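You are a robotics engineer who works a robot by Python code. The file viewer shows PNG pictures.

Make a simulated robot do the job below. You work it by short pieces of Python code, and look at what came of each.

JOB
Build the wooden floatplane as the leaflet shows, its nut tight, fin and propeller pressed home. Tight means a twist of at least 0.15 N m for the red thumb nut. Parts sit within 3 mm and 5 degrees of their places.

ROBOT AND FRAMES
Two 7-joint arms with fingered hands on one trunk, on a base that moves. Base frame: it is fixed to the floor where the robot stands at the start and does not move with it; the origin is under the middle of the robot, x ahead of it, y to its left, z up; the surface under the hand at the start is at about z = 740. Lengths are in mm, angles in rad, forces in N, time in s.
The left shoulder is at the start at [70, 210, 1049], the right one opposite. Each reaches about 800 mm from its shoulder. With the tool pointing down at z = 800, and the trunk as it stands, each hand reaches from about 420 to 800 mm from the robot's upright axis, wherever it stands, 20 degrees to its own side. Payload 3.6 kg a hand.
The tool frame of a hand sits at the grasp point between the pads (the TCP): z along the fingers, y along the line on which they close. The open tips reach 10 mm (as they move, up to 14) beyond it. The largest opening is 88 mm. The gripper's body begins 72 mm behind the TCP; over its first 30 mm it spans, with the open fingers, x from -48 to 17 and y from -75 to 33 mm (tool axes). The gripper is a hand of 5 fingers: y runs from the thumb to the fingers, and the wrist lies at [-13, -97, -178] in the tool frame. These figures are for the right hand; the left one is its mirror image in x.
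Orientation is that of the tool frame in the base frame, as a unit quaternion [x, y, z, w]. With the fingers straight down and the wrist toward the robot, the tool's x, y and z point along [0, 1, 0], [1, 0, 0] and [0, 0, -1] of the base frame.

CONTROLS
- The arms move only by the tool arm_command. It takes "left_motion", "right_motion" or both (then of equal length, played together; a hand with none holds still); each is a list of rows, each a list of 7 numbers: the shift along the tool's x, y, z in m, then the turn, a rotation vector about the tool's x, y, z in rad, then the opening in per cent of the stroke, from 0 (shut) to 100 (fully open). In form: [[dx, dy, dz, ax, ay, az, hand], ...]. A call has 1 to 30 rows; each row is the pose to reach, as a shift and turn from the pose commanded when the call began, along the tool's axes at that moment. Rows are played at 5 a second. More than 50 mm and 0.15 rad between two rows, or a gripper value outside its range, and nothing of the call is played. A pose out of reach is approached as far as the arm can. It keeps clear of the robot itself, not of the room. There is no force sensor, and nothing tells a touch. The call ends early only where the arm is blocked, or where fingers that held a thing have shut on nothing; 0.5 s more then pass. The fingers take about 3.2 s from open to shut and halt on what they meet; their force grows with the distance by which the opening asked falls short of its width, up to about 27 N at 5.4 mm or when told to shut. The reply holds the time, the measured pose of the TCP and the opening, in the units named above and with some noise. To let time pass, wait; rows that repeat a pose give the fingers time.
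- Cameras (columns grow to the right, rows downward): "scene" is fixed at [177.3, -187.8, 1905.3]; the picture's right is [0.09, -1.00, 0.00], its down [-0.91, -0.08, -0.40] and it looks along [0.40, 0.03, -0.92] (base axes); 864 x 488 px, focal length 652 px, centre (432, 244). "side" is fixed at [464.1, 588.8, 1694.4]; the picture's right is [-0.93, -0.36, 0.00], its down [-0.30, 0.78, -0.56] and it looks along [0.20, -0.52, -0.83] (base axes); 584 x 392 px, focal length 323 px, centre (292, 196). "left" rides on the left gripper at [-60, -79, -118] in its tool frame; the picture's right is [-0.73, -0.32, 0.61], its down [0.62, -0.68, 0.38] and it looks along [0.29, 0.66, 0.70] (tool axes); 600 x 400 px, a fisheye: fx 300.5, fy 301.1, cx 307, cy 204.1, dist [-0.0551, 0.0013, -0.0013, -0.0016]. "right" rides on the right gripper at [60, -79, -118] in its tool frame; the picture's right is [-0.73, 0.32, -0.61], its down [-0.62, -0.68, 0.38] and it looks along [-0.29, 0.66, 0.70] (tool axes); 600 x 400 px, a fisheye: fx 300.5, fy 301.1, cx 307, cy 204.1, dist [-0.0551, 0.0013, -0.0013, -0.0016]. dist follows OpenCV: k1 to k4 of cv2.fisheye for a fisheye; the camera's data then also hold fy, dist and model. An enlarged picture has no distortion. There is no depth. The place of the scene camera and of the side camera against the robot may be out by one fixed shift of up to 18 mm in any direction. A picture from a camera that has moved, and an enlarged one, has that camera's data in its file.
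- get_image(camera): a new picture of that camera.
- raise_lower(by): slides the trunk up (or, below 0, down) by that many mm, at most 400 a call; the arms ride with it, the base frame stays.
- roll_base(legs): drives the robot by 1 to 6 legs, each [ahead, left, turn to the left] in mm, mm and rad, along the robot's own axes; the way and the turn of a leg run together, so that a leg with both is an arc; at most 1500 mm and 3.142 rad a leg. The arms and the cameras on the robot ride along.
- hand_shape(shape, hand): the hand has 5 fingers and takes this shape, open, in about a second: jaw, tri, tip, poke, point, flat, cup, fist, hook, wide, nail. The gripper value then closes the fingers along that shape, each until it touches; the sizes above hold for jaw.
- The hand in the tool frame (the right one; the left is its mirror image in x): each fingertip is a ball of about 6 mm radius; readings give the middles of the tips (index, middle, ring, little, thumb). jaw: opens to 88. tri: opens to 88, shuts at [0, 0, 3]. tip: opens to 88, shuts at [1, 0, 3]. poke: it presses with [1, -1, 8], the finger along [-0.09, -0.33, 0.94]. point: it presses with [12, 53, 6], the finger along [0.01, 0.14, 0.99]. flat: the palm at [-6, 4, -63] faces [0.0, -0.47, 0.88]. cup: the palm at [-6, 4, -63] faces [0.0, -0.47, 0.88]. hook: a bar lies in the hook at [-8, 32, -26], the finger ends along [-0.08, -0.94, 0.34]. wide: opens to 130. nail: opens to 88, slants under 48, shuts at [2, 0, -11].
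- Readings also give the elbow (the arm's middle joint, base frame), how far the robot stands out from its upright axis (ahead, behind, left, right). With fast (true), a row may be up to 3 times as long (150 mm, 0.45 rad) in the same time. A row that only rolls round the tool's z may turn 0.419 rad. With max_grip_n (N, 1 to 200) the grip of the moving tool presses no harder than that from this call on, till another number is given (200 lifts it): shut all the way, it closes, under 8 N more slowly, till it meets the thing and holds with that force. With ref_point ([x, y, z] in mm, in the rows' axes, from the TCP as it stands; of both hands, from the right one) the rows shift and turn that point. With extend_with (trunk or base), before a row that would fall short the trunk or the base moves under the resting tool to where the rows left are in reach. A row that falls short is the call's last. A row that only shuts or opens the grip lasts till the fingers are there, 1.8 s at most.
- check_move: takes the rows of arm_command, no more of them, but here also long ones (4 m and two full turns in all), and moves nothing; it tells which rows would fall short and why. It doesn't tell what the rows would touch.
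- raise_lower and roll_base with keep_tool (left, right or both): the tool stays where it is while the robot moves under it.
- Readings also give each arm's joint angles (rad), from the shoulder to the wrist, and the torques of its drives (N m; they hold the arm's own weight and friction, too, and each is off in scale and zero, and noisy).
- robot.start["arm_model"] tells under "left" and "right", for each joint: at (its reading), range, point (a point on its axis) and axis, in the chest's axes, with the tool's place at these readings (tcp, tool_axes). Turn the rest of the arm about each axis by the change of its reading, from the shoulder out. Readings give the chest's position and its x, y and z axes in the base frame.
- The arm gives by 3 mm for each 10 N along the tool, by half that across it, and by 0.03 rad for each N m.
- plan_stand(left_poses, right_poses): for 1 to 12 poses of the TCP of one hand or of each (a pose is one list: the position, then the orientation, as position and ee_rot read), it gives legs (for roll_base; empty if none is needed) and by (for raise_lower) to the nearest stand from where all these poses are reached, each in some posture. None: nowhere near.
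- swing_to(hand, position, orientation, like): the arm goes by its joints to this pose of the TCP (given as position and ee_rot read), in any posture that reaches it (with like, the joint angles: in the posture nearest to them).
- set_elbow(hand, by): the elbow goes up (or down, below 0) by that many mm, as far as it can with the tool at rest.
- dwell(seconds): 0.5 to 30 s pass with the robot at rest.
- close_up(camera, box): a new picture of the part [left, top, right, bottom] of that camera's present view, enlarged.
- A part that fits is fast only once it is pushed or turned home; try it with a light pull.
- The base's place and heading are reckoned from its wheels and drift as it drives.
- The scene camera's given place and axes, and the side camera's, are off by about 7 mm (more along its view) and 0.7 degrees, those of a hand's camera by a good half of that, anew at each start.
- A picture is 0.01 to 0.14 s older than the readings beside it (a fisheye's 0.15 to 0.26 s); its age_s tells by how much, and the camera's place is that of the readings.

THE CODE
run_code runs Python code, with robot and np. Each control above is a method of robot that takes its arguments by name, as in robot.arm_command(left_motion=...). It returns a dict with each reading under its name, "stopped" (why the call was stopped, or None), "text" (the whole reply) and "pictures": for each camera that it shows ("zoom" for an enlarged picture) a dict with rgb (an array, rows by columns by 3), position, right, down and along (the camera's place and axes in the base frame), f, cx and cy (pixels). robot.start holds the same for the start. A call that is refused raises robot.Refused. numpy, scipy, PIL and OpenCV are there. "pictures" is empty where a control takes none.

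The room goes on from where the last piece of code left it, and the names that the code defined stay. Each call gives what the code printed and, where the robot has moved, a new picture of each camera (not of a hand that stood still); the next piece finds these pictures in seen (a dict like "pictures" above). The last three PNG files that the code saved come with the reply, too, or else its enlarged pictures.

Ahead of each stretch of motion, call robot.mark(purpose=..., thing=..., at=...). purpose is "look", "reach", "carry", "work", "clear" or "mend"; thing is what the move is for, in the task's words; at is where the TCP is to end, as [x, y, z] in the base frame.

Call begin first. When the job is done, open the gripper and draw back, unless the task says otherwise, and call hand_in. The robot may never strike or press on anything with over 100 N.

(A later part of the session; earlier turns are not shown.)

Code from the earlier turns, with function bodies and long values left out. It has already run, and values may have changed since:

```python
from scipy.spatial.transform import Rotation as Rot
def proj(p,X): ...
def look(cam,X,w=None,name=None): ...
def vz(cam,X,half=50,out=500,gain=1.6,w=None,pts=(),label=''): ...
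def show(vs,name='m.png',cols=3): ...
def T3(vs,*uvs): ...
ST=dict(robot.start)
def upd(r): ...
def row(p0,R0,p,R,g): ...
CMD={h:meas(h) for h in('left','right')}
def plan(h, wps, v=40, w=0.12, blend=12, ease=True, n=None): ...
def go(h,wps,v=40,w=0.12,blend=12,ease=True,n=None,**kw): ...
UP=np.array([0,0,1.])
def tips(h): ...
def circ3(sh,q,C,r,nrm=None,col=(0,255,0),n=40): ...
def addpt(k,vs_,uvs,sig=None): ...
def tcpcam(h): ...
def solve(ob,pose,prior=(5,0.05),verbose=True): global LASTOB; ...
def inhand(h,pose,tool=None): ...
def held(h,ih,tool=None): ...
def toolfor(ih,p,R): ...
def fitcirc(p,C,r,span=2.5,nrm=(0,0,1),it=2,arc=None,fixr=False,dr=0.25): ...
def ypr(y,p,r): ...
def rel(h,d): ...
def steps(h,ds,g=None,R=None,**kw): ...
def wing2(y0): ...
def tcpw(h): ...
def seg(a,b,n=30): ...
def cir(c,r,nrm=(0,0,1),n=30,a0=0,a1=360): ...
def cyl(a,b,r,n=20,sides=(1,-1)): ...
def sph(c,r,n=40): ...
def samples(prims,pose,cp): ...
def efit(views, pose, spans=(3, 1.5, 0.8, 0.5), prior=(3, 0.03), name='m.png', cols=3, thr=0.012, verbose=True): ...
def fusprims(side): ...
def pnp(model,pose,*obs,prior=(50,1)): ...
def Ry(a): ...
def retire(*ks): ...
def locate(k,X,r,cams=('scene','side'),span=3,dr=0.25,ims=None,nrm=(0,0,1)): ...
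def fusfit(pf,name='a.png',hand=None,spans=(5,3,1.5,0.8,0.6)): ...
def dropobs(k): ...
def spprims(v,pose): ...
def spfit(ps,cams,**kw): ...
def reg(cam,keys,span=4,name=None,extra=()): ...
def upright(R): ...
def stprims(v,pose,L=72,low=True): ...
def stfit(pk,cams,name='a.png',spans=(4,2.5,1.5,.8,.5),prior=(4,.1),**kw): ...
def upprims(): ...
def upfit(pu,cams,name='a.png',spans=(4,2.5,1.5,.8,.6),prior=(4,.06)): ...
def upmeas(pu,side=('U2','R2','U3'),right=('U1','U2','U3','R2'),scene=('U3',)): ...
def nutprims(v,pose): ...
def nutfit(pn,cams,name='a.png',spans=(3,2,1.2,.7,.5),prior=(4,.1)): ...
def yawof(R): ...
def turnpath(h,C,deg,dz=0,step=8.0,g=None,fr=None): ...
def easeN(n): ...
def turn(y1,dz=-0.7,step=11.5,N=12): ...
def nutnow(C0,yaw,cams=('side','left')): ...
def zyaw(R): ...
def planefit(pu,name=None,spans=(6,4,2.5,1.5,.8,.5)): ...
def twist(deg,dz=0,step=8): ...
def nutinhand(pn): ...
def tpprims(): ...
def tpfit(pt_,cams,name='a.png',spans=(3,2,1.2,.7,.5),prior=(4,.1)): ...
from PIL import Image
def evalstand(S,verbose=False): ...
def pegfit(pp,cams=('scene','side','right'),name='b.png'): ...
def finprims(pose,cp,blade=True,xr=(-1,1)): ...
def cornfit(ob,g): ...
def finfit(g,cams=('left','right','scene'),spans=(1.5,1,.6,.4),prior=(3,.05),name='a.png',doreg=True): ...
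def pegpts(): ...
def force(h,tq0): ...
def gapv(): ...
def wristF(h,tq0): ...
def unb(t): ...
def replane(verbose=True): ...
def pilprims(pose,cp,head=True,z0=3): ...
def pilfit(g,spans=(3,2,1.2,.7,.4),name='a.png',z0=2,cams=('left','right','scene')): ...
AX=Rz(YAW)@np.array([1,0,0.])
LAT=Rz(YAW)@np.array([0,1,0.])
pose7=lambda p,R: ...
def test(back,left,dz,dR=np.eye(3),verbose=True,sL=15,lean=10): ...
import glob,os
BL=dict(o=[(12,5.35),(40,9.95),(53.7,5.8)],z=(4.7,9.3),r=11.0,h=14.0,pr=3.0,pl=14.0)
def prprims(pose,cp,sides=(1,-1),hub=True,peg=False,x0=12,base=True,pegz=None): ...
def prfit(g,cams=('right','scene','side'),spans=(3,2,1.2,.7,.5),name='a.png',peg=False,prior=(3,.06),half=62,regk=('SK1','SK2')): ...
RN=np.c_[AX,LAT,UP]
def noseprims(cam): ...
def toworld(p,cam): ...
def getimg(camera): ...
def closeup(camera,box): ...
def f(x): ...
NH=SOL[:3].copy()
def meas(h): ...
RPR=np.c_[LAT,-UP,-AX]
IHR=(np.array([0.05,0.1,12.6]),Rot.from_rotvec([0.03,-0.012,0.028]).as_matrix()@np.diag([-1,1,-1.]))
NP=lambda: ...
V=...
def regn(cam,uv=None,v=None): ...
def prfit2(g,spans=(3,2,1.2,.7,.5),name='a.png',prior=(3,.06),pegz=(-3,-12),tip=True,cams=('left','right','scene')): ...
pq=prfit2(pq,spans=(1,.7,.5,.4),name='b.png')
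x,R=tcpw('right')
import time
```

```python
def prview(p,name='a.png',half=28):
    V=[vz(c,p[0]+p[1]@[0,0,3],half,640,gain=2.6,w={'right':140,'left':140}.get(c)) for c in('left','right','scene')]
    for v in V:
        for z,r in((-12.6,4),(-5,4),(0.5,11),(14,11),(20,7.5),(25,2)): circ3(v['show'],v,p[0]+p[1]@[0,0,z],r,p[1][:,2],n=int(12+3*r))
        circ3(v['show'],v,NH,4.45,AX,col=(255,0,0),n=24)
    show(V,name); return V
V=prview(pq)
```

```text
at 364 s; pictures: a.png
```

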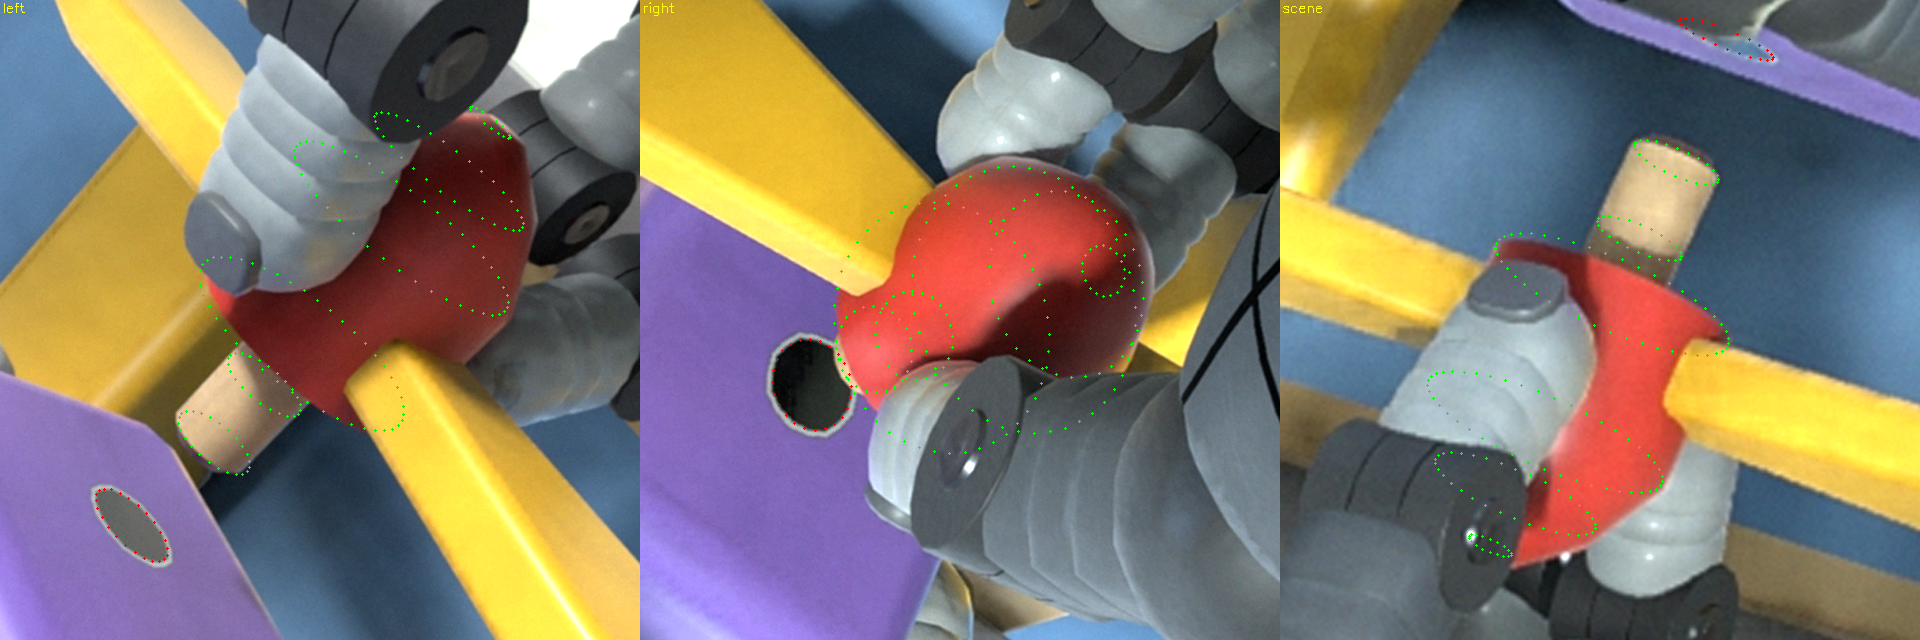

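```python
def prfit2(g,spans=(3,2,1.2,.7,.5),name='a.png',prior=(3,.06),pegz=(-3,-12),tip=True,cams=('left','right','scene')):
    L=[]
    for c in cams:
        v=vz(c,g[0],64,600,gain=2.4,w={'right':260,'left':280}.get(c)); pr=prprims(g,v['position'],sides=(-1,) if c!='left' else (1,-1),hub=False,base=False,x0=17); L.append((v,pr))
    for c in cams:
        v=vz(c,g[0]+3*g[1][:,2],26,600,gain=2.6,w=140 if c!='scene' else None); cc=g[1].T@(v['position']-g[0]); a=np.degrees(np.arctan2(cc[1],cc[0])); pr=[]
        if c=='right': pr=[cir([0,0,0.5],11,n=16,a0=a-20,a1=a+20),cir([0,0,14.5],11,n=30,a0=a+100,a1=a+260)]
        else:
            pr=[cir([0,0,0.5],11,n=24,a0=a-50,a1=a+50),cyl([0,0,10],[0,0,14],11,12)]
            if pegz: pr.append(cyl([0,0,pegz[0]],[0,0,pegz[1]],4,int(3*abs(pegz[1]-pegz[0]))+4))
            if tip: pr.append(cir([0,0,-12.6],4,n=14,a0=a-70,a1=a+70))
        L.append((v,pr)); circ3(v['show'],v,NH,4.45,AX,col=(255,0,0),n=24)
    p=efit(L,g,spans=spans,prior=prior,name=name,verbose=False)
    print('base',(p[0]-NH)@RN,'tip',(p[0]-14*p[1][:,2]-NH)@RN,'rot err (about AX,LAT,UP)',np.degrees(RN.T@Rot.from_matrix(p[1]@RPR.T).as_rotvec())); return p
pq=prfit2(pq,spans=(1.2,.8,.5,.4)); pq=prfit2(pq,spans=(.8,.5,.4))
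IHQ=inhand('right',pq); pt,Rt=toolfor(IHQ,NH-16.5*AX,RPR); print(pt-CMD['right'][0])
pr=plan('right',[(pt,Rt,0),(pt+26*AX,Rt,0)],v=4,w=0.05,blend=0); print(robot.check_move(right_motion=[row(*CMD['right'],*q) for q in pr])['text'])
```

```text
base [-24.12  -0.48   1.35] tip [-10.2   -0.39  -0.21] rot err (about AX,LAT,UP) [0.39 6.41 0.32]
base [-24.14  -0.45   1.33] tip [-10.22  -0.39  -0.18] rot err (about AX,LAT,UP) [0.24 6.2  0.23]
[ 7.41 -1.4  -2.54]
every row is in reach
right fingertips at the last pose, as now bent (base frame): [[454.0, 77.0, 812.0], [458.0, 92.0, 811.0], [405.0, 121.0, 822.0], [403.0, 131.0, 822.0], [453.0, 86.0, 838.0]]
at 364 s; pictures: scene, side, a.png
```

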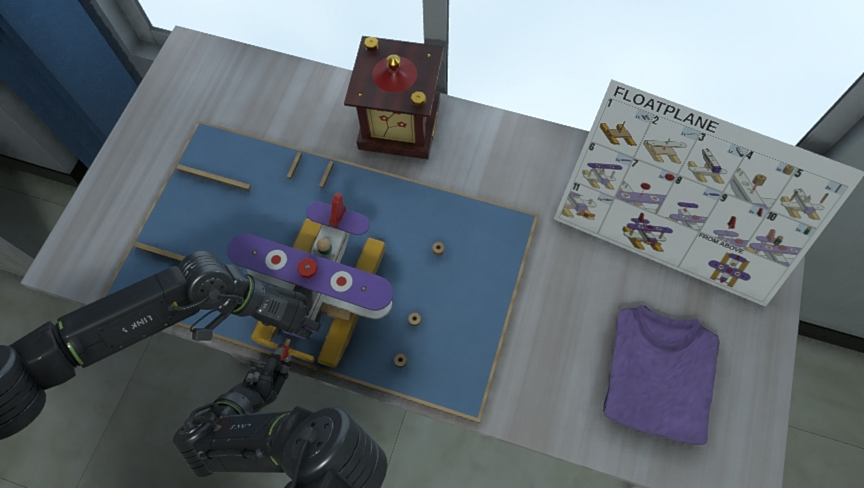

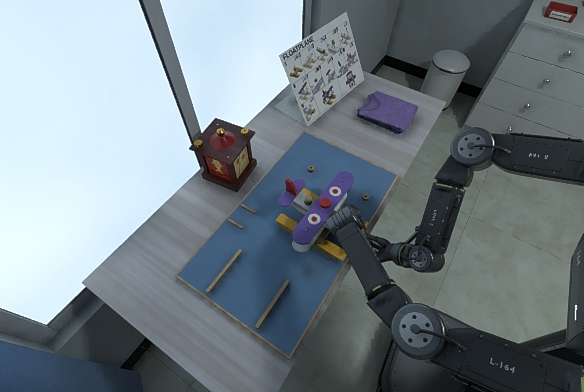

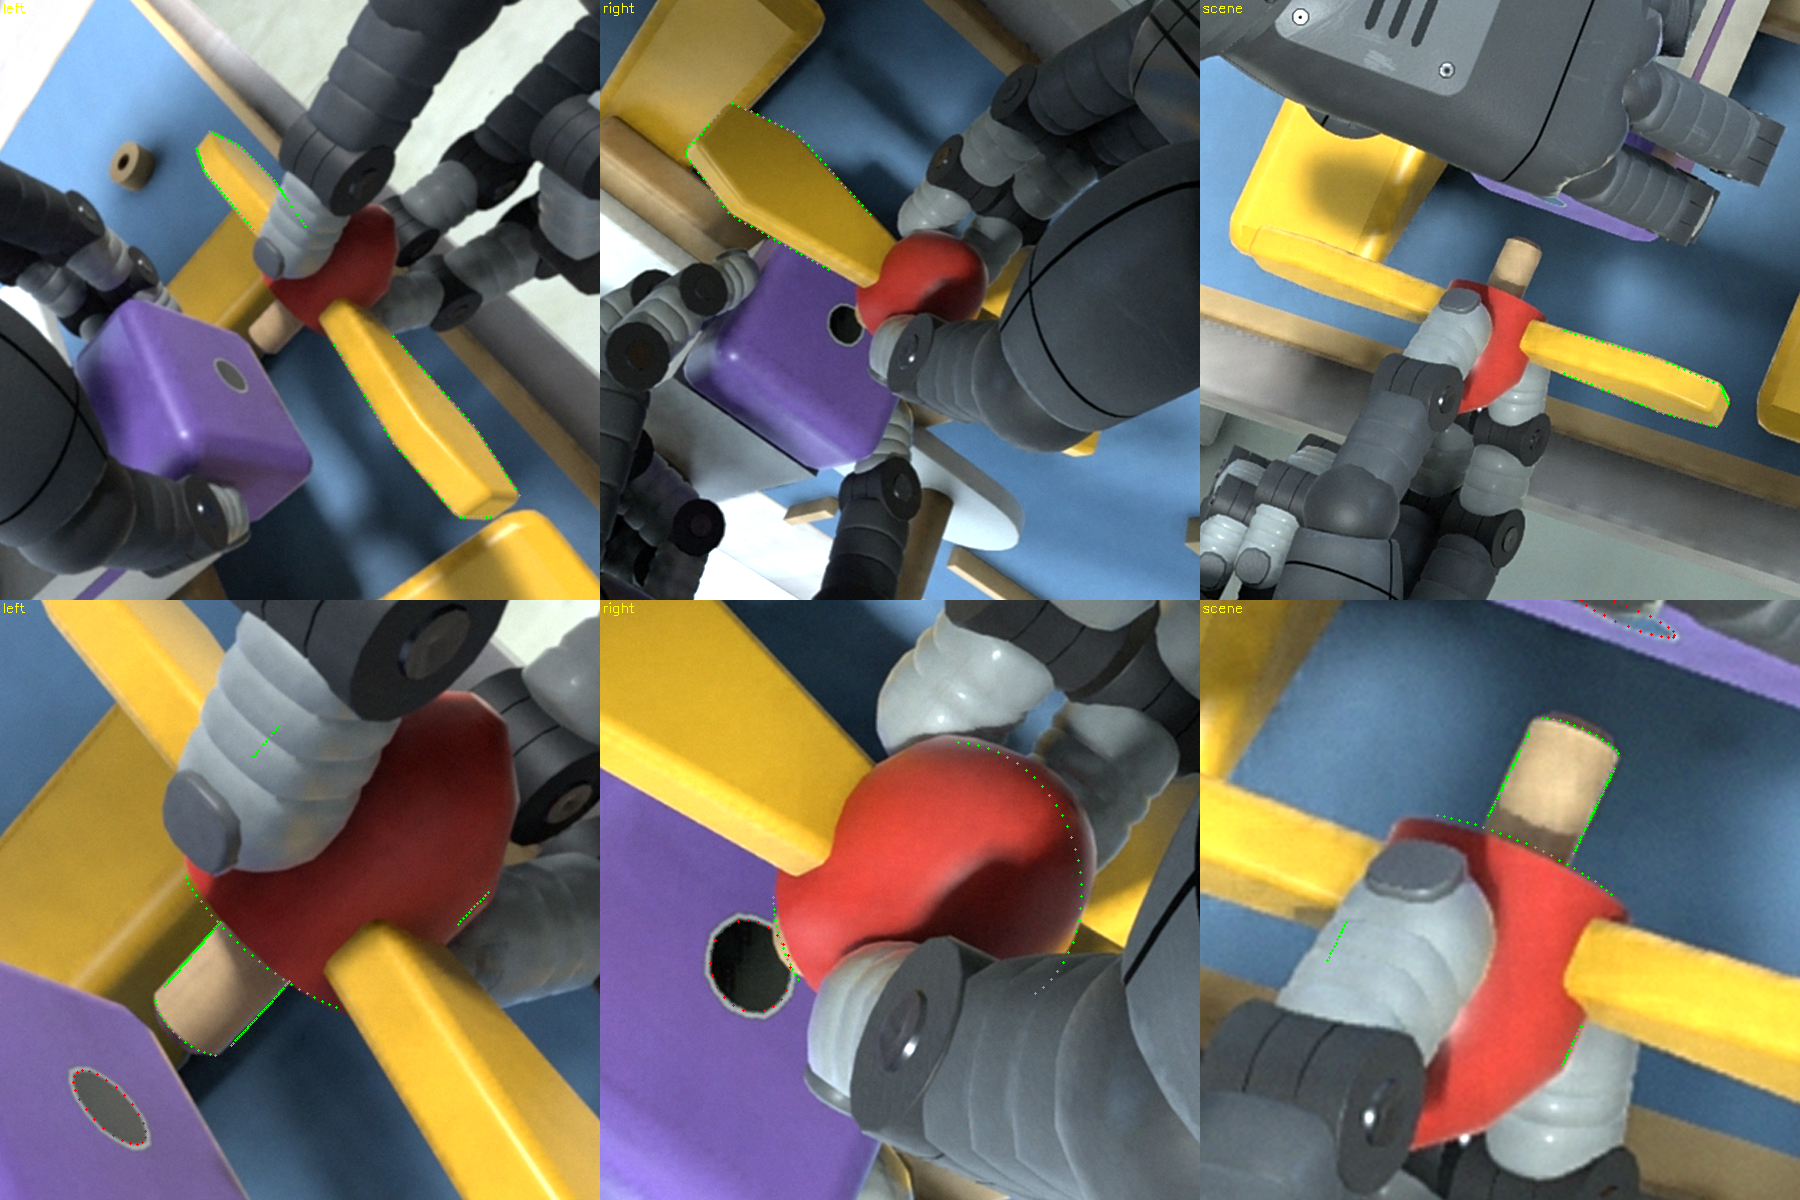

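```python
robot.mark(purpose='carry',thing='propeller',at=(pt+16*AX).tolist())
go('right',[(pt,Rt,0)],v=4,w=0.05); print(ST['right_fingertips'])
def regn(cam):
    v=look(cam,NH,70); C,rr,e=fitcirc(v,NH,4.45,span=3.5,nrm=-AX,dr=0.05,fixr=True); uv=proj(v,C); print(cam,'hole',round(e,2),end=' ')
    reg(cam,['SK1','SK2'] if cam=='right' else ['SK2'],extra=[('NH',v,uv)]*3)
regn('left'); regn('right')
pq=prfit2(held('right',IHQ)); pq=prfit2(pq,spans=(.8,.5,.4)); x,R=tcpw('right'); print('in tool',R.T@(pq[0]-x),'axis',R.T@pq[1][:,2])
```

```text
right t 365.3 cmd [428.65  92.46 824.33] meas-cmd [ 0.65  0.14 -1.33] mrad [-4.89  2.22  3.35] w 14.2 q [1.25, 0.171, -2.299, 1.609, 0.161, -1.419, -0.848] chest z 1223.9
[[8.1, 12.5, 2.4], [-7.2, 12.0, 3.3], [-21.9, -4.1, -55.1], [-31.5, -4.5, -59.0], [-2.0, -15.4, 1.2]]
left hole 0.17 reg left [-0.96  0.96 -0.44  1.44 -0.1   0.99] SK2:3.39 NH:0.02 NH:0.02 NH:0.02
right hole 0.15 reg right [-0.69 -0.93 -2.56  4.14 -0.29  4.12] SK1:0.14 SK2:0.11 NH:0.02 NH:0.02 NH:0.02
base [-16.33   0.69   0.95] tip [-2.33  0.9   0.89] rot err (about AX,LAT,UP) [1.01 0.26 0.87]
base [-16.24   0.74   0.97] tip [-2.25  0.9   0.97] rot err (about AX,LAT,UP) [1.04 0.01 0.65]
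right registered true-cmd [-1.52 -0.71 -0.46] [-4.27  5.26 -0.56]
in tool [-0.64 -0.06 12.76] axis [ 0.03 -0.07 -1.  ]
at 365 s; pictures: scene, right, side, a.png
```

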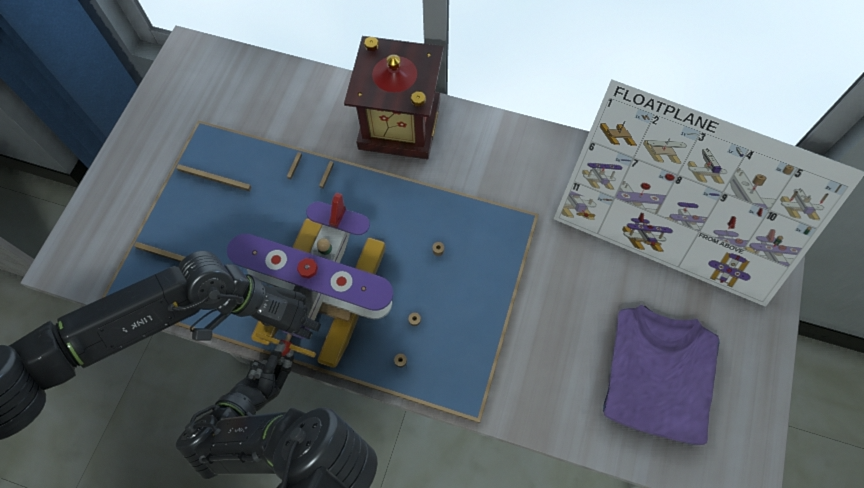

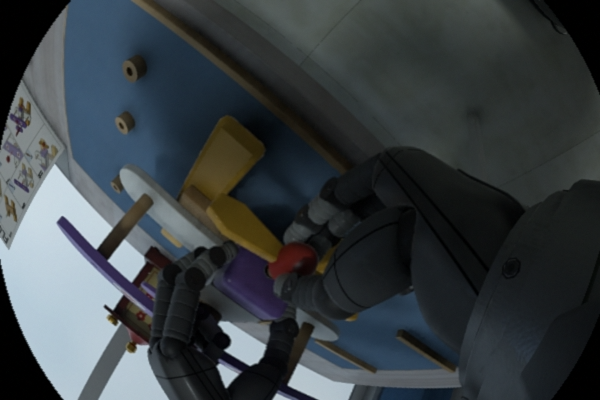

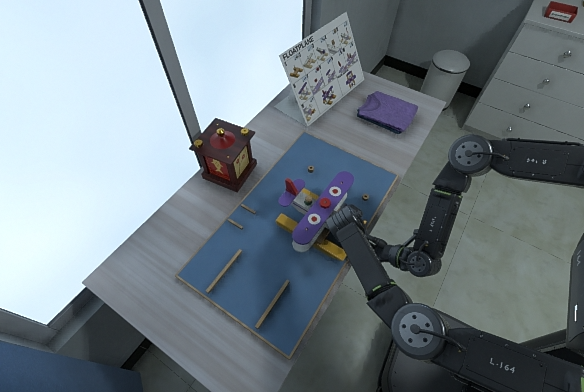

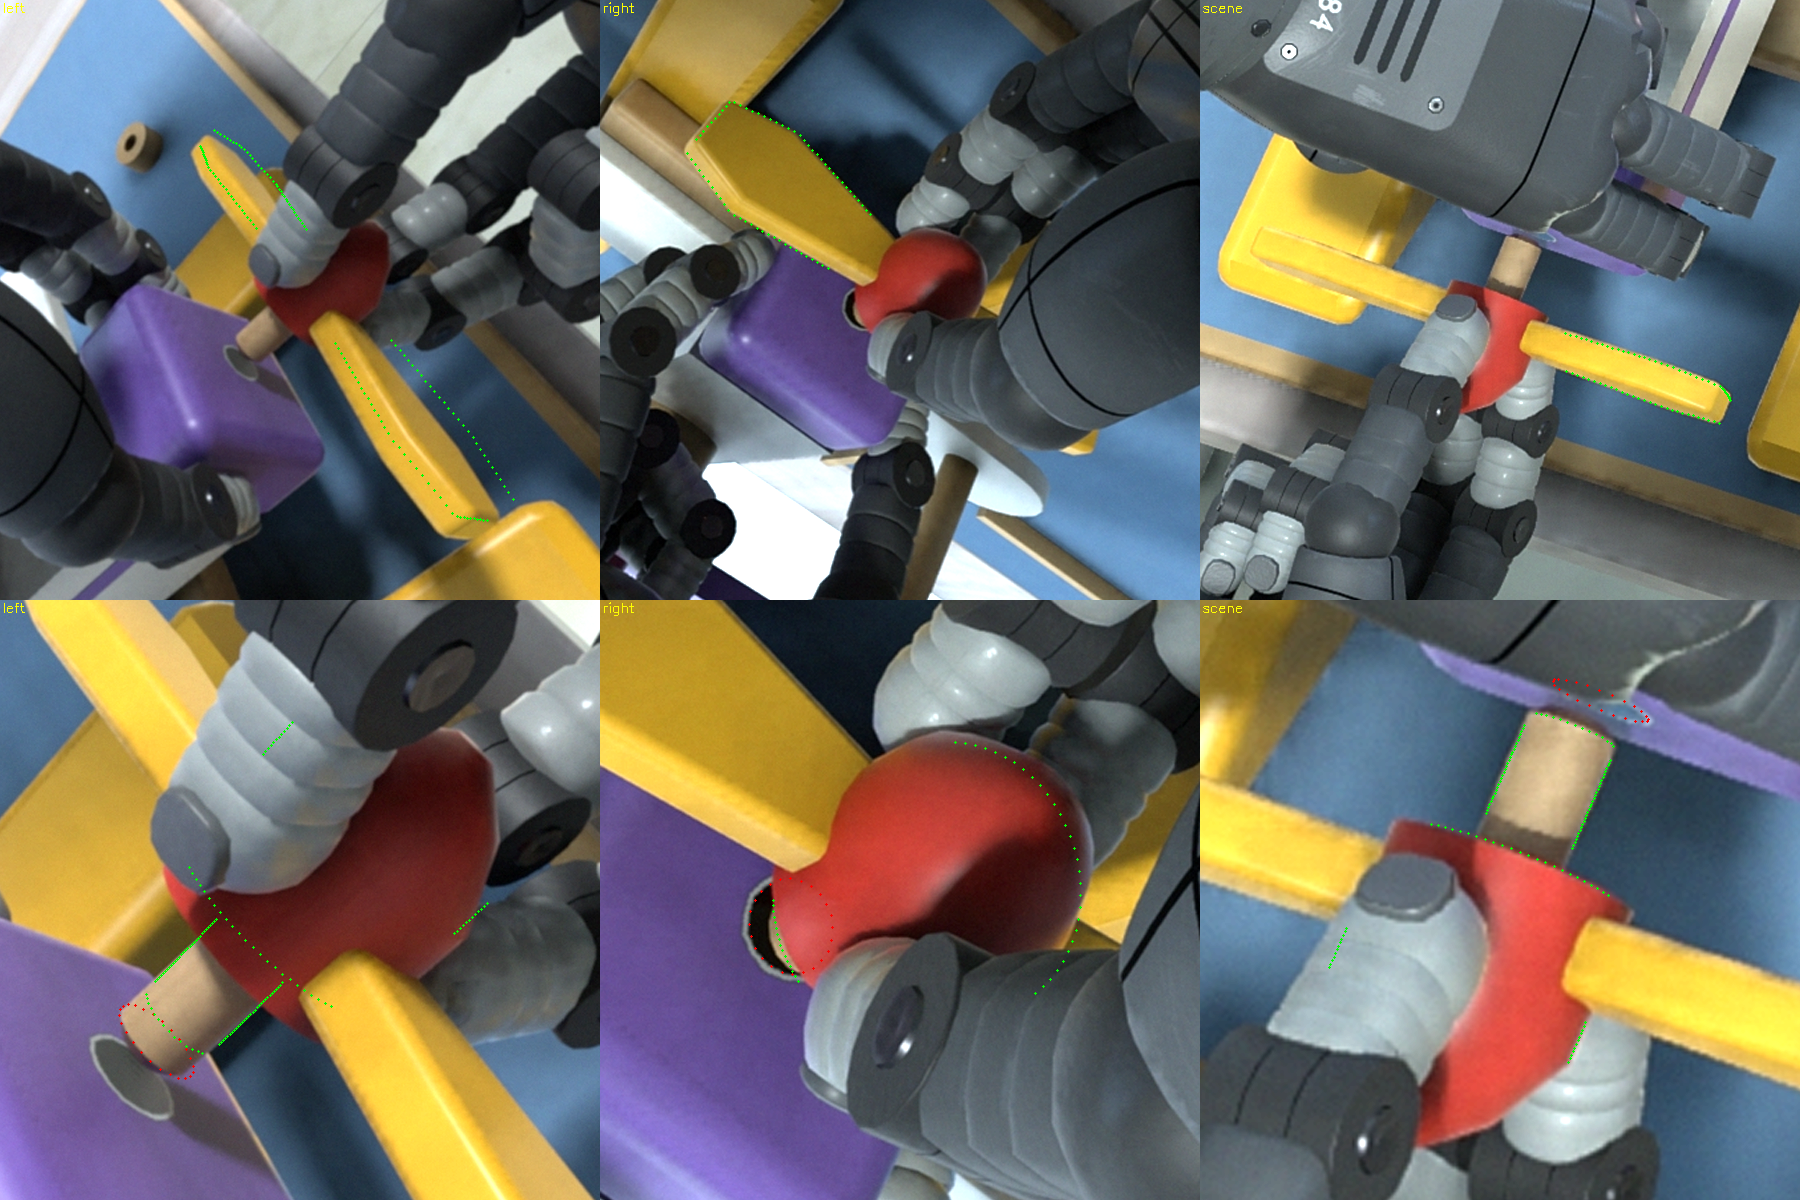

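```python
def regn(cam,span=1.5):
    import io,contextlib
    ks=['SK1','SK2'] if cam=='right' else ['SK2']
    with contextlib.redirect_stdout(io.StringIO()): reg(cam,ks)
    v=look(cam,NH,70); C,rr,e=fitcirc(v,NH,4.45,span=span,nrm=-AX,dr=0.05,fixr=True); uv=proj(v,C); print(cam,'hole',(C-NH)@RN,round(e,2),end=' ')
    reg(cam,ks,extra=[('NH',v,uv)]*3)
regn('left'); regn('right')
pq=prfit2(pq,spans=(1.5,1,.6,.4)); pq=prfit2(pq,spans=(.8,.5,.4)); x,R=tcpw('right'); print('in tool',R.T@(pq[0]-x),'axis',R.T@pq[1][:,2])
_=prfit2(pq,spans=(.8,.5,.4),cams=('left','scene'),name=None)
```

```text
left hole [0.   1.66 1.12] 0.07 reg left [ 1.21 -2.37  0.84 -0.75  1.23 -0.67] SK2:0.05 NH:0.03 NH:0.03 NH:0.03
right hole [-0.   -0.73 -0.94] 0.11 reg right [-0.69 -0.97 -2.63  4.01 -0.11  3.98] SK1:0.13 SK2:0.12 NH:0.02 NH:0.02 NH:0.02
base [-16.78   0.34   1.86] tip [-2.78  0.64  1.93] rot err (about AX,LAT,UP) [ 2.14 -0.27  1.21]
base [-16.78   0.37   1.87] tip [-2.78  0.67  1.93] rot err (about AX,LAT,UP) [ 2.21 -0.21  1.23]
right registered true-cmd [-1.61 -0.7  -0.44] [-4.25  5.24 -0.3 ]
in tool [-0.24 -0.96 12.38] axis [ 0.04 -0.07 -1.  ]
base [-16.81   0.43   2.02] tip [-2.82  0.75  2.02] rot err (about AX,LAT,UP) [2.42 0.03 1.29]
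at 365 s; pictures: a.png
```

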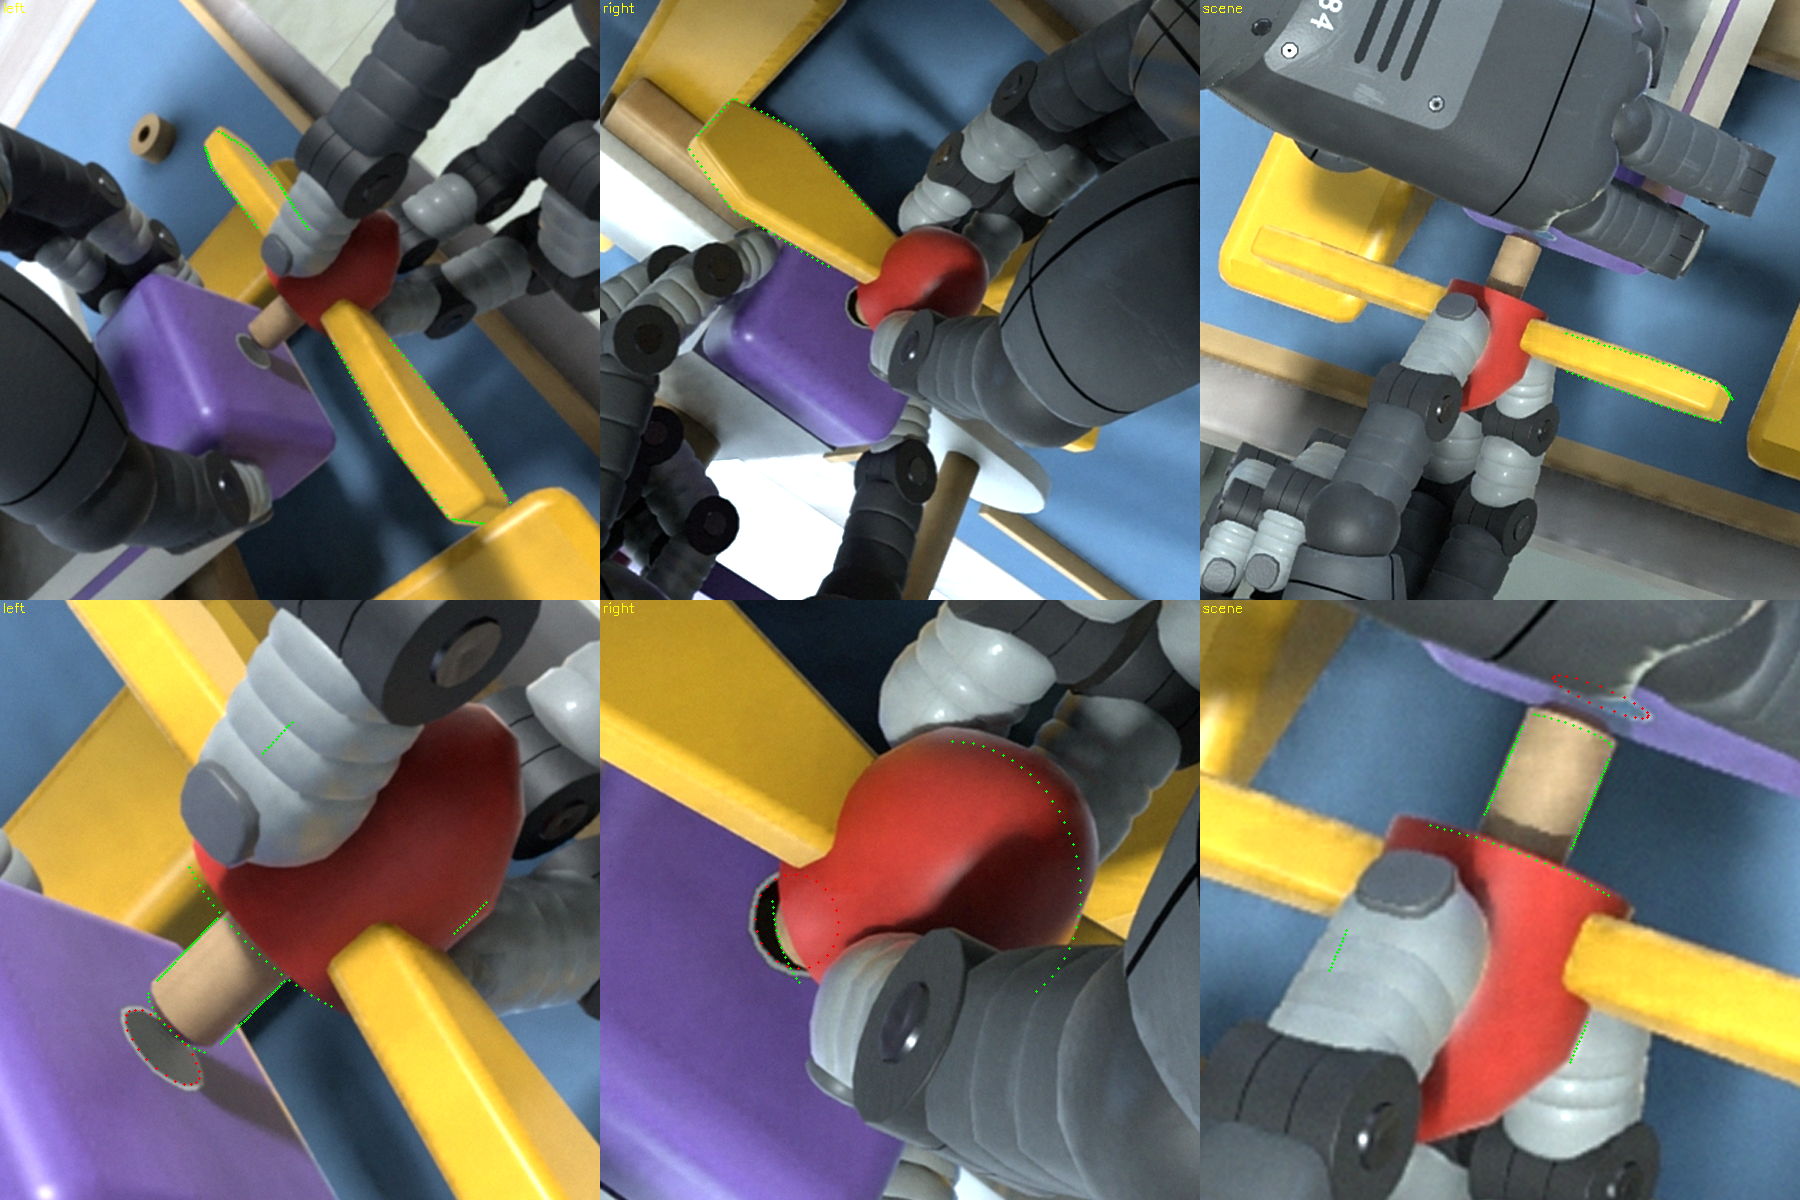

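```python
for z in(-0.8,0,0.8):
    g=(NH+RN@[-16.5+0.2*z,0.8-0.3*z,z],Rot.from_rotvec(np.radians(1.0)*AX+np.radians(0.8)*UP).as_matrix()@RPR); q=prfit2(g,spans=(.8,.6,.4),name='b.png' if z==0 else None)
    if z==0: pq=q
VT=[vz(c,NH-6*AX,14,640,gain=2.8,w=70 if c!='scene' else None) for c in('left','right','scene')]
for v in VT: circ3(v['show'],v,NH,4.45,AX,col=(255,0,0),n=24); circ3(v['show'],v,pq[0]-12.6*pq[1][:,2],4,pq[1][:,2],n=24)
show(VT,'a.png')
```

```text
base [-16.23   1.1   -0.21] tip [-2.23  1.42 -0.39] rot err (about AX,LAT,UP) [2.73 0.78 1.29]
base [-16.35   0.83   0.59] tip [-2.35  1.06  0.38] rot err (about AX,LAT,UP) [0.87 0.87 0.91]
base [-16.45   0.72   0.91] tip [-2.45  0.96  0.76] rot err (about AX,LAT,UP) [1.17 0.64 0.97]
at 365 s; pictures: b.png, a.png
```

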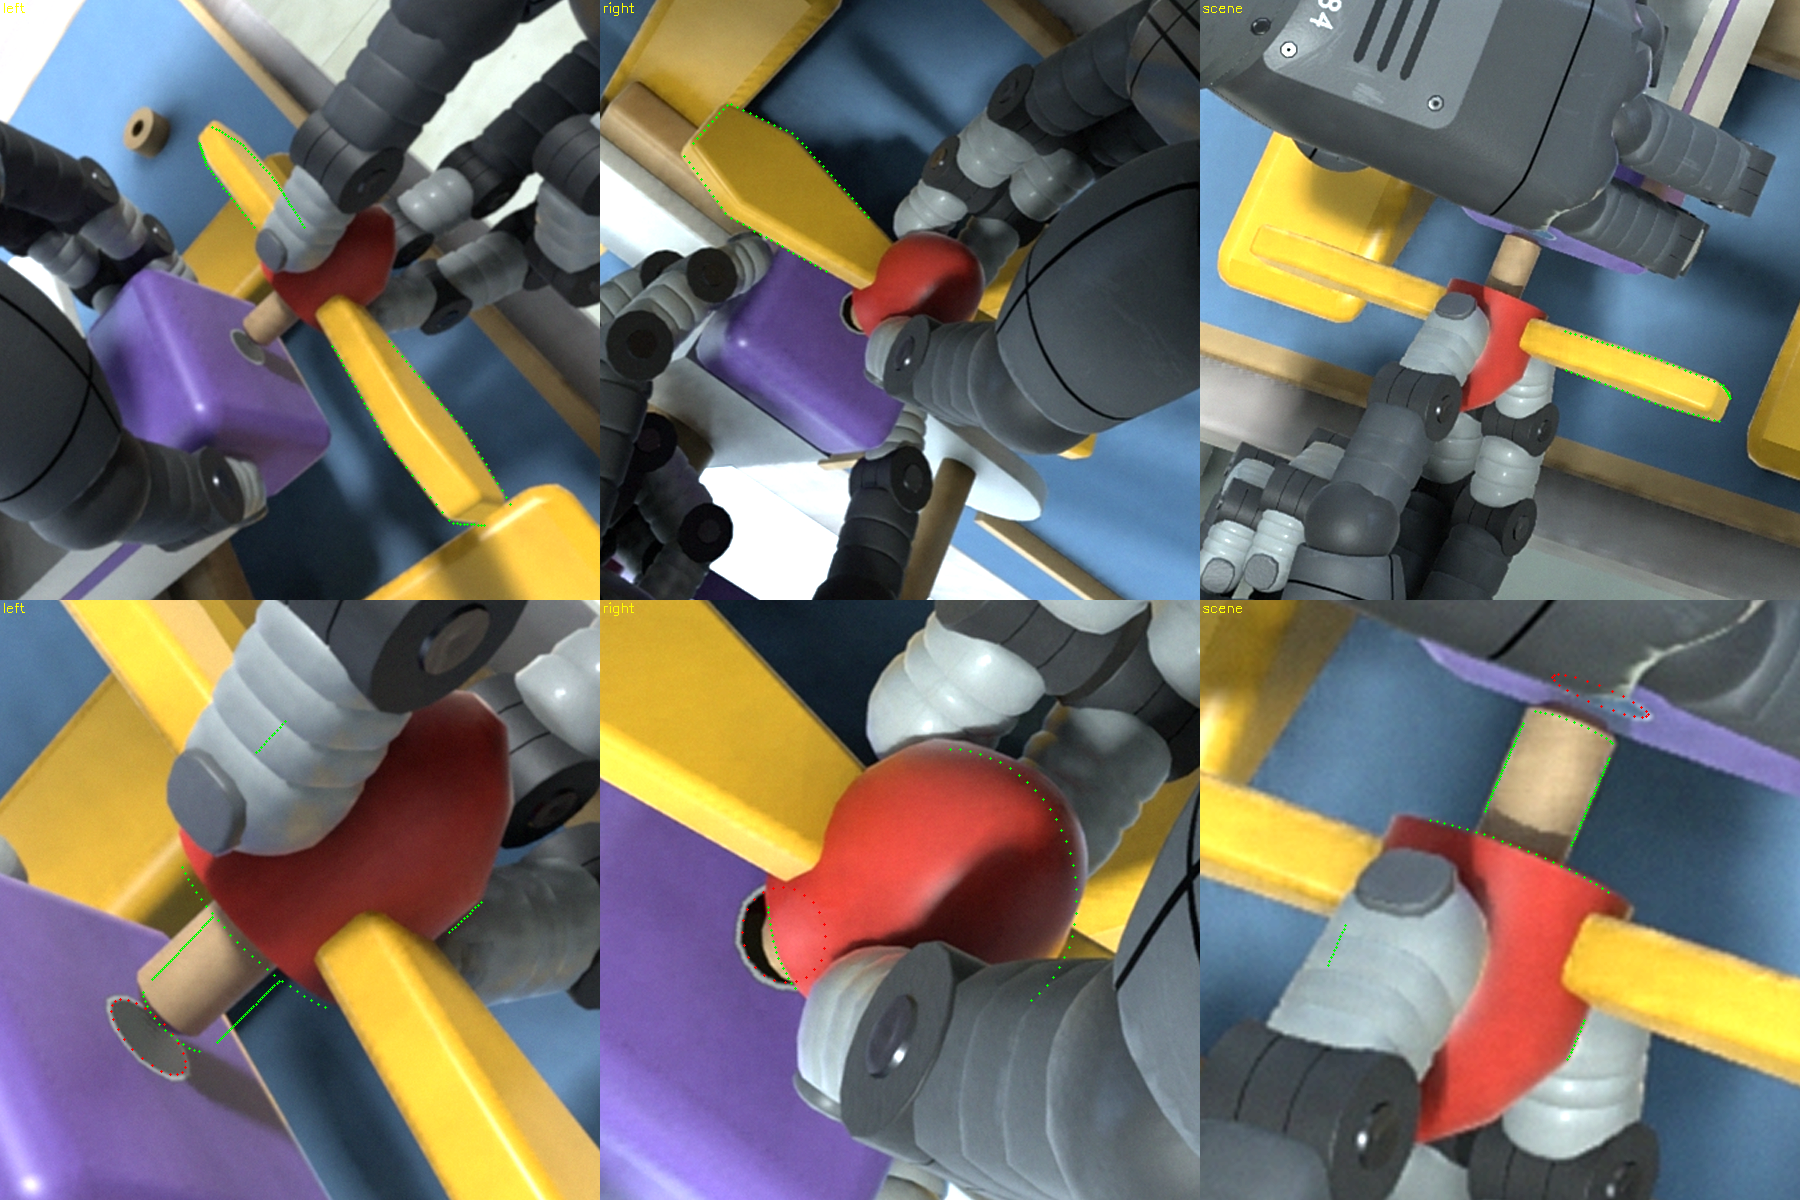

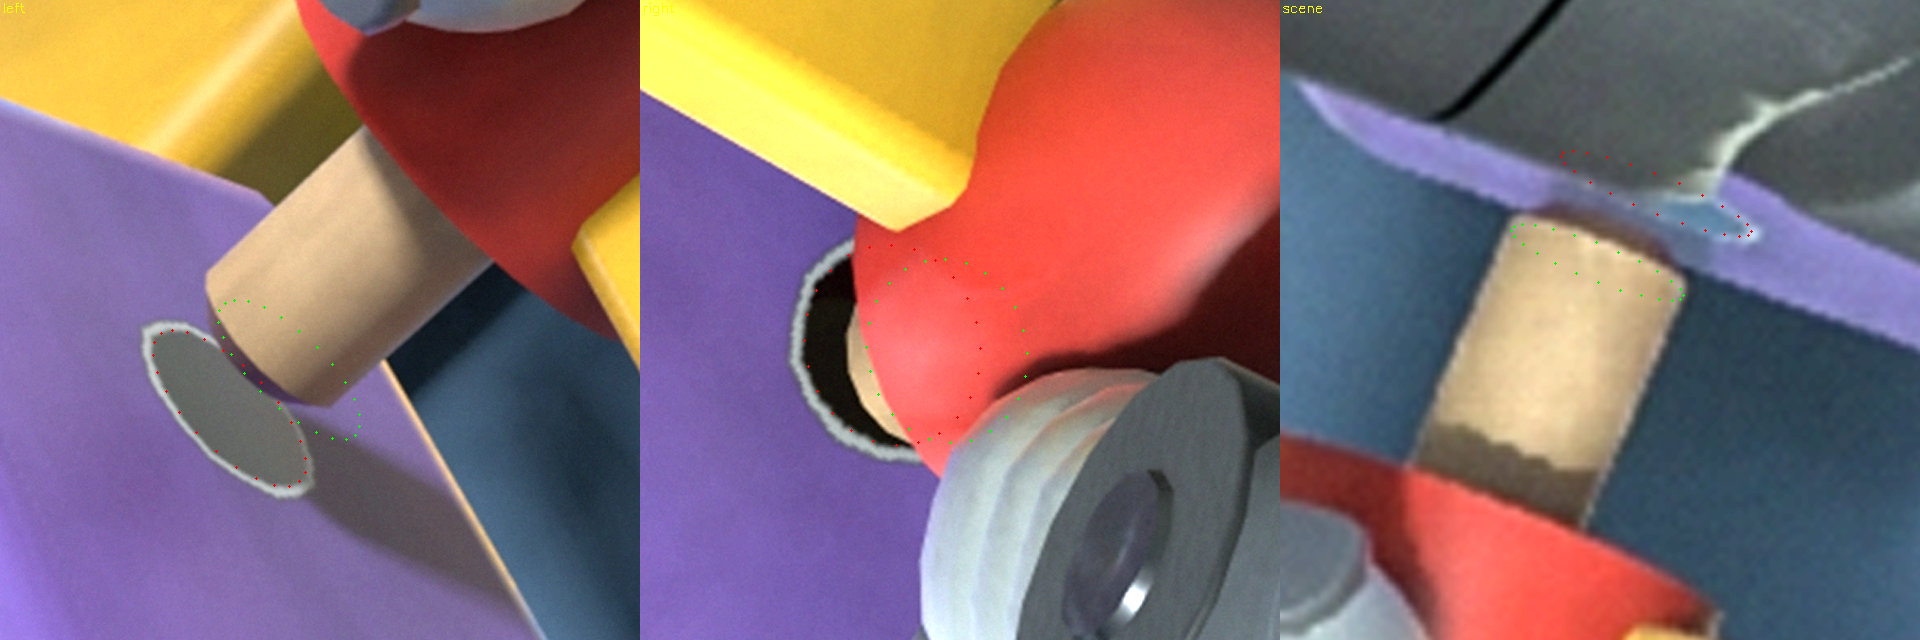

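```python
c=pq[0]-12.6*pq[1][:,2]; print([proj(v,c) for v in VT],[proj(v,NH) for v in VT])
for v in VT: print(v['cam'],[(proj(v,NH+a)-proj(v,NH)).round(1) for a in(AX,LAT,UP)])
X=T3(VT,(268,340),None,(320,250.5)); print((X-NH)@RN,proj(VT[1],X))
VT=[vz(c,NH-6*AX,14,640,gain=2.8,w=70 if c!='scene' else None) for c in('left','right','scene')]
for v in VT: circ3(v['show'],v,NH,4.45,AX,col=(255,0,0),n=36); circ3(v['show'],v,X,4,AX,n=36); circ3(v['show'],v,X-13.1*AX-0.25*LAT,11,AX,n=70,col=(0,255,255))
show(VT,'a.png')
```

```text
[array([289.83, 368.78]), array([308.16, 350.51]), array([317.62, 262.7 ])] [array([230.09, 407.29]), array([253.8, 344.3]), array([376.35, 194.07])]
left [array([-14.7,  14.3]), array([ 9.1, 17. ]), array([-14.7,  -4.4])]
right [array([-10.7,   3.9]), array([16.7, 13. ]), array([-10.4,  18.4])]
scene [array([  9.4, -20.9]), array([-20.8,  -7.3]), array([-4.8, -6.2])]
[451.39  85.62 826.06] [0.43 0.43]
[-3.96  0.45  2.17] [282.12 375.01]
at 365 s; pictures: a.png
```

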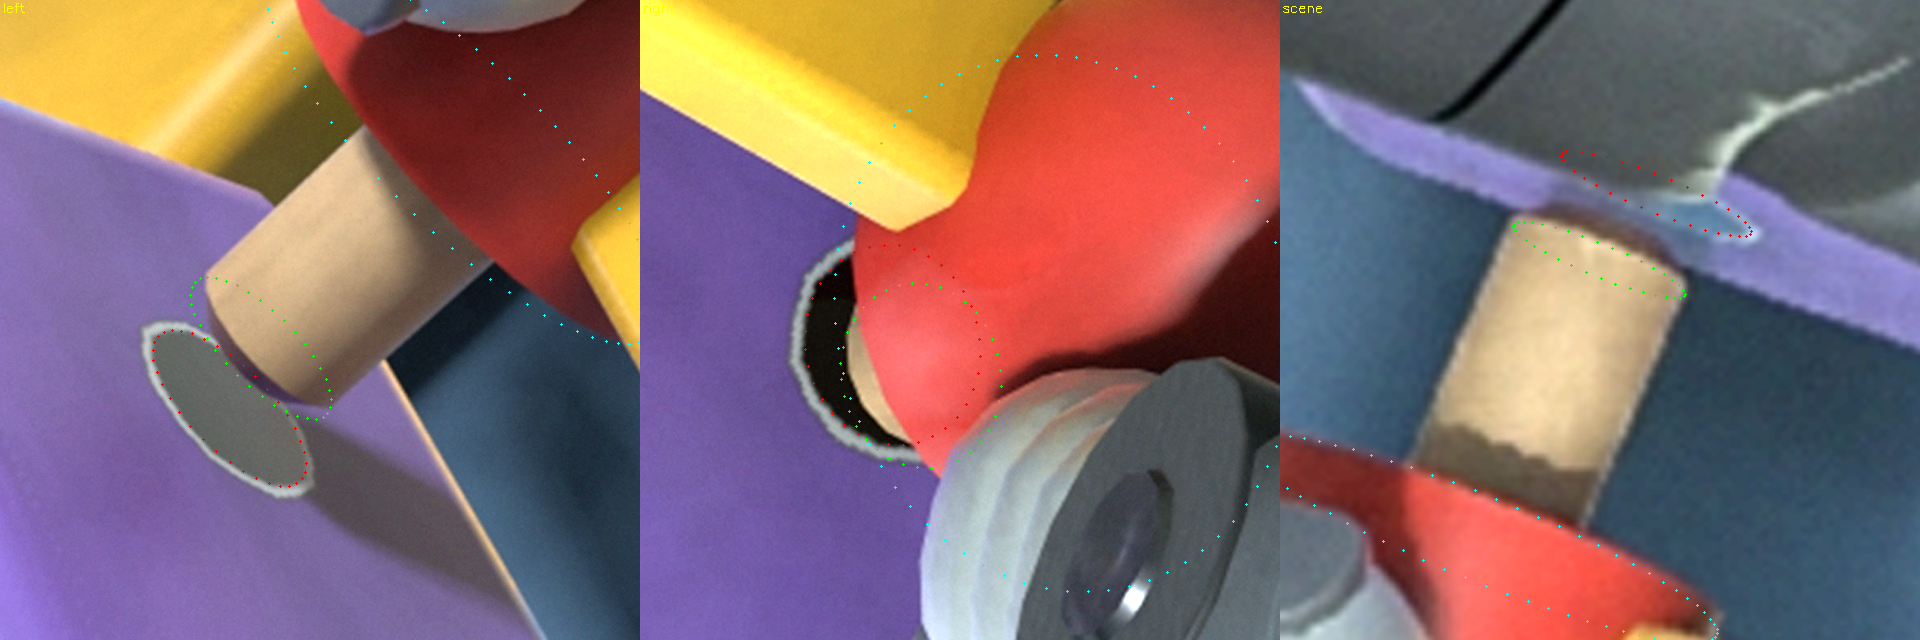

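```python
upd(robot.dwell(seconds=0.5)); print(ST['right_fingertips'],ST['right_joint angles'])
regn('left'); regn('right')
pq=prfit2((NH+RN@[-16.3,0.7,1.3],pq[1]),spans=(1.5,1,.6,.4)); pq=prfit2(pq,spans=(.8,.5,.4),name='b.png'); x,R=tcpw('right'); print('in tool',R.T@(pq[0]-x),'axis',R.T@pq[1][:,2])
def tipview(pq,name='a.png',c=-6):
    VT=[vz(cam,NH+c*AX,14,620,gain=2.8,w=70 if cam!='scene' else None) for cam in('left','right','scene')]
    for v in VT: circ3(v['show'],v,NH,4.45,AX,col=(255,0,0),n=36); circ3(v['show'],v,pq[0]-12.6*pq[1][:,2],4,pq[1][:,2],n=36); circ3(v['show'],v,pq[0]+0.5*pq[1][:,2],11,pq[1][:,2],n=70,col=(0,255,255))
    show(VT,name); return VT
VT=tipview(pq)
```

```text
[[8.1, 12.5, 2.4], [-7.2, 12.0, 3.3], [-21.9, -4.1, -55.1], [-31.5, -4.5, -59.0], [-2.0, -15.4, 1.2]] [1.25, 0.171, -2.299, 1.611, 0.162, -1.419, -0.85]
left hole [0.   1.52 1.03] 0.15 reg left [ 1.17 -2.24  0.76 -0.53  1.25 -0.59] SK2:0.04 NH:0.03 NH:0.03 NH:0.03
right hole [-0.   -0.45 -0.28] 0.19 reg right [-0.59 -0.41 -1.97  2.04 -2.85  0.99] SK1:0.05 SK2:0.01 NH:0.01 NH:0.01 NH:0.01
base [-15.85   0.23   1.55] tip [-1.85  0.13  1.51] rot err (about AX,LAT,UP) [-1.9   0.19 -0.42]
base [-15.82   0.2    1.55] tip [-1.82  0.12  1.52] rot err (about AX,LAT,UP) [-1.83  0.11 -0.35]
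right registered true-cmd [-0.66 -0.63 -0.  ] [-7.34  2.53  0.25]
in tool [ 0.21 -0.14 12.4 ] axis [ 0.01 -0.08 -1.  ]
at 366 s; pictures: scene, side, b.png, a.png
```

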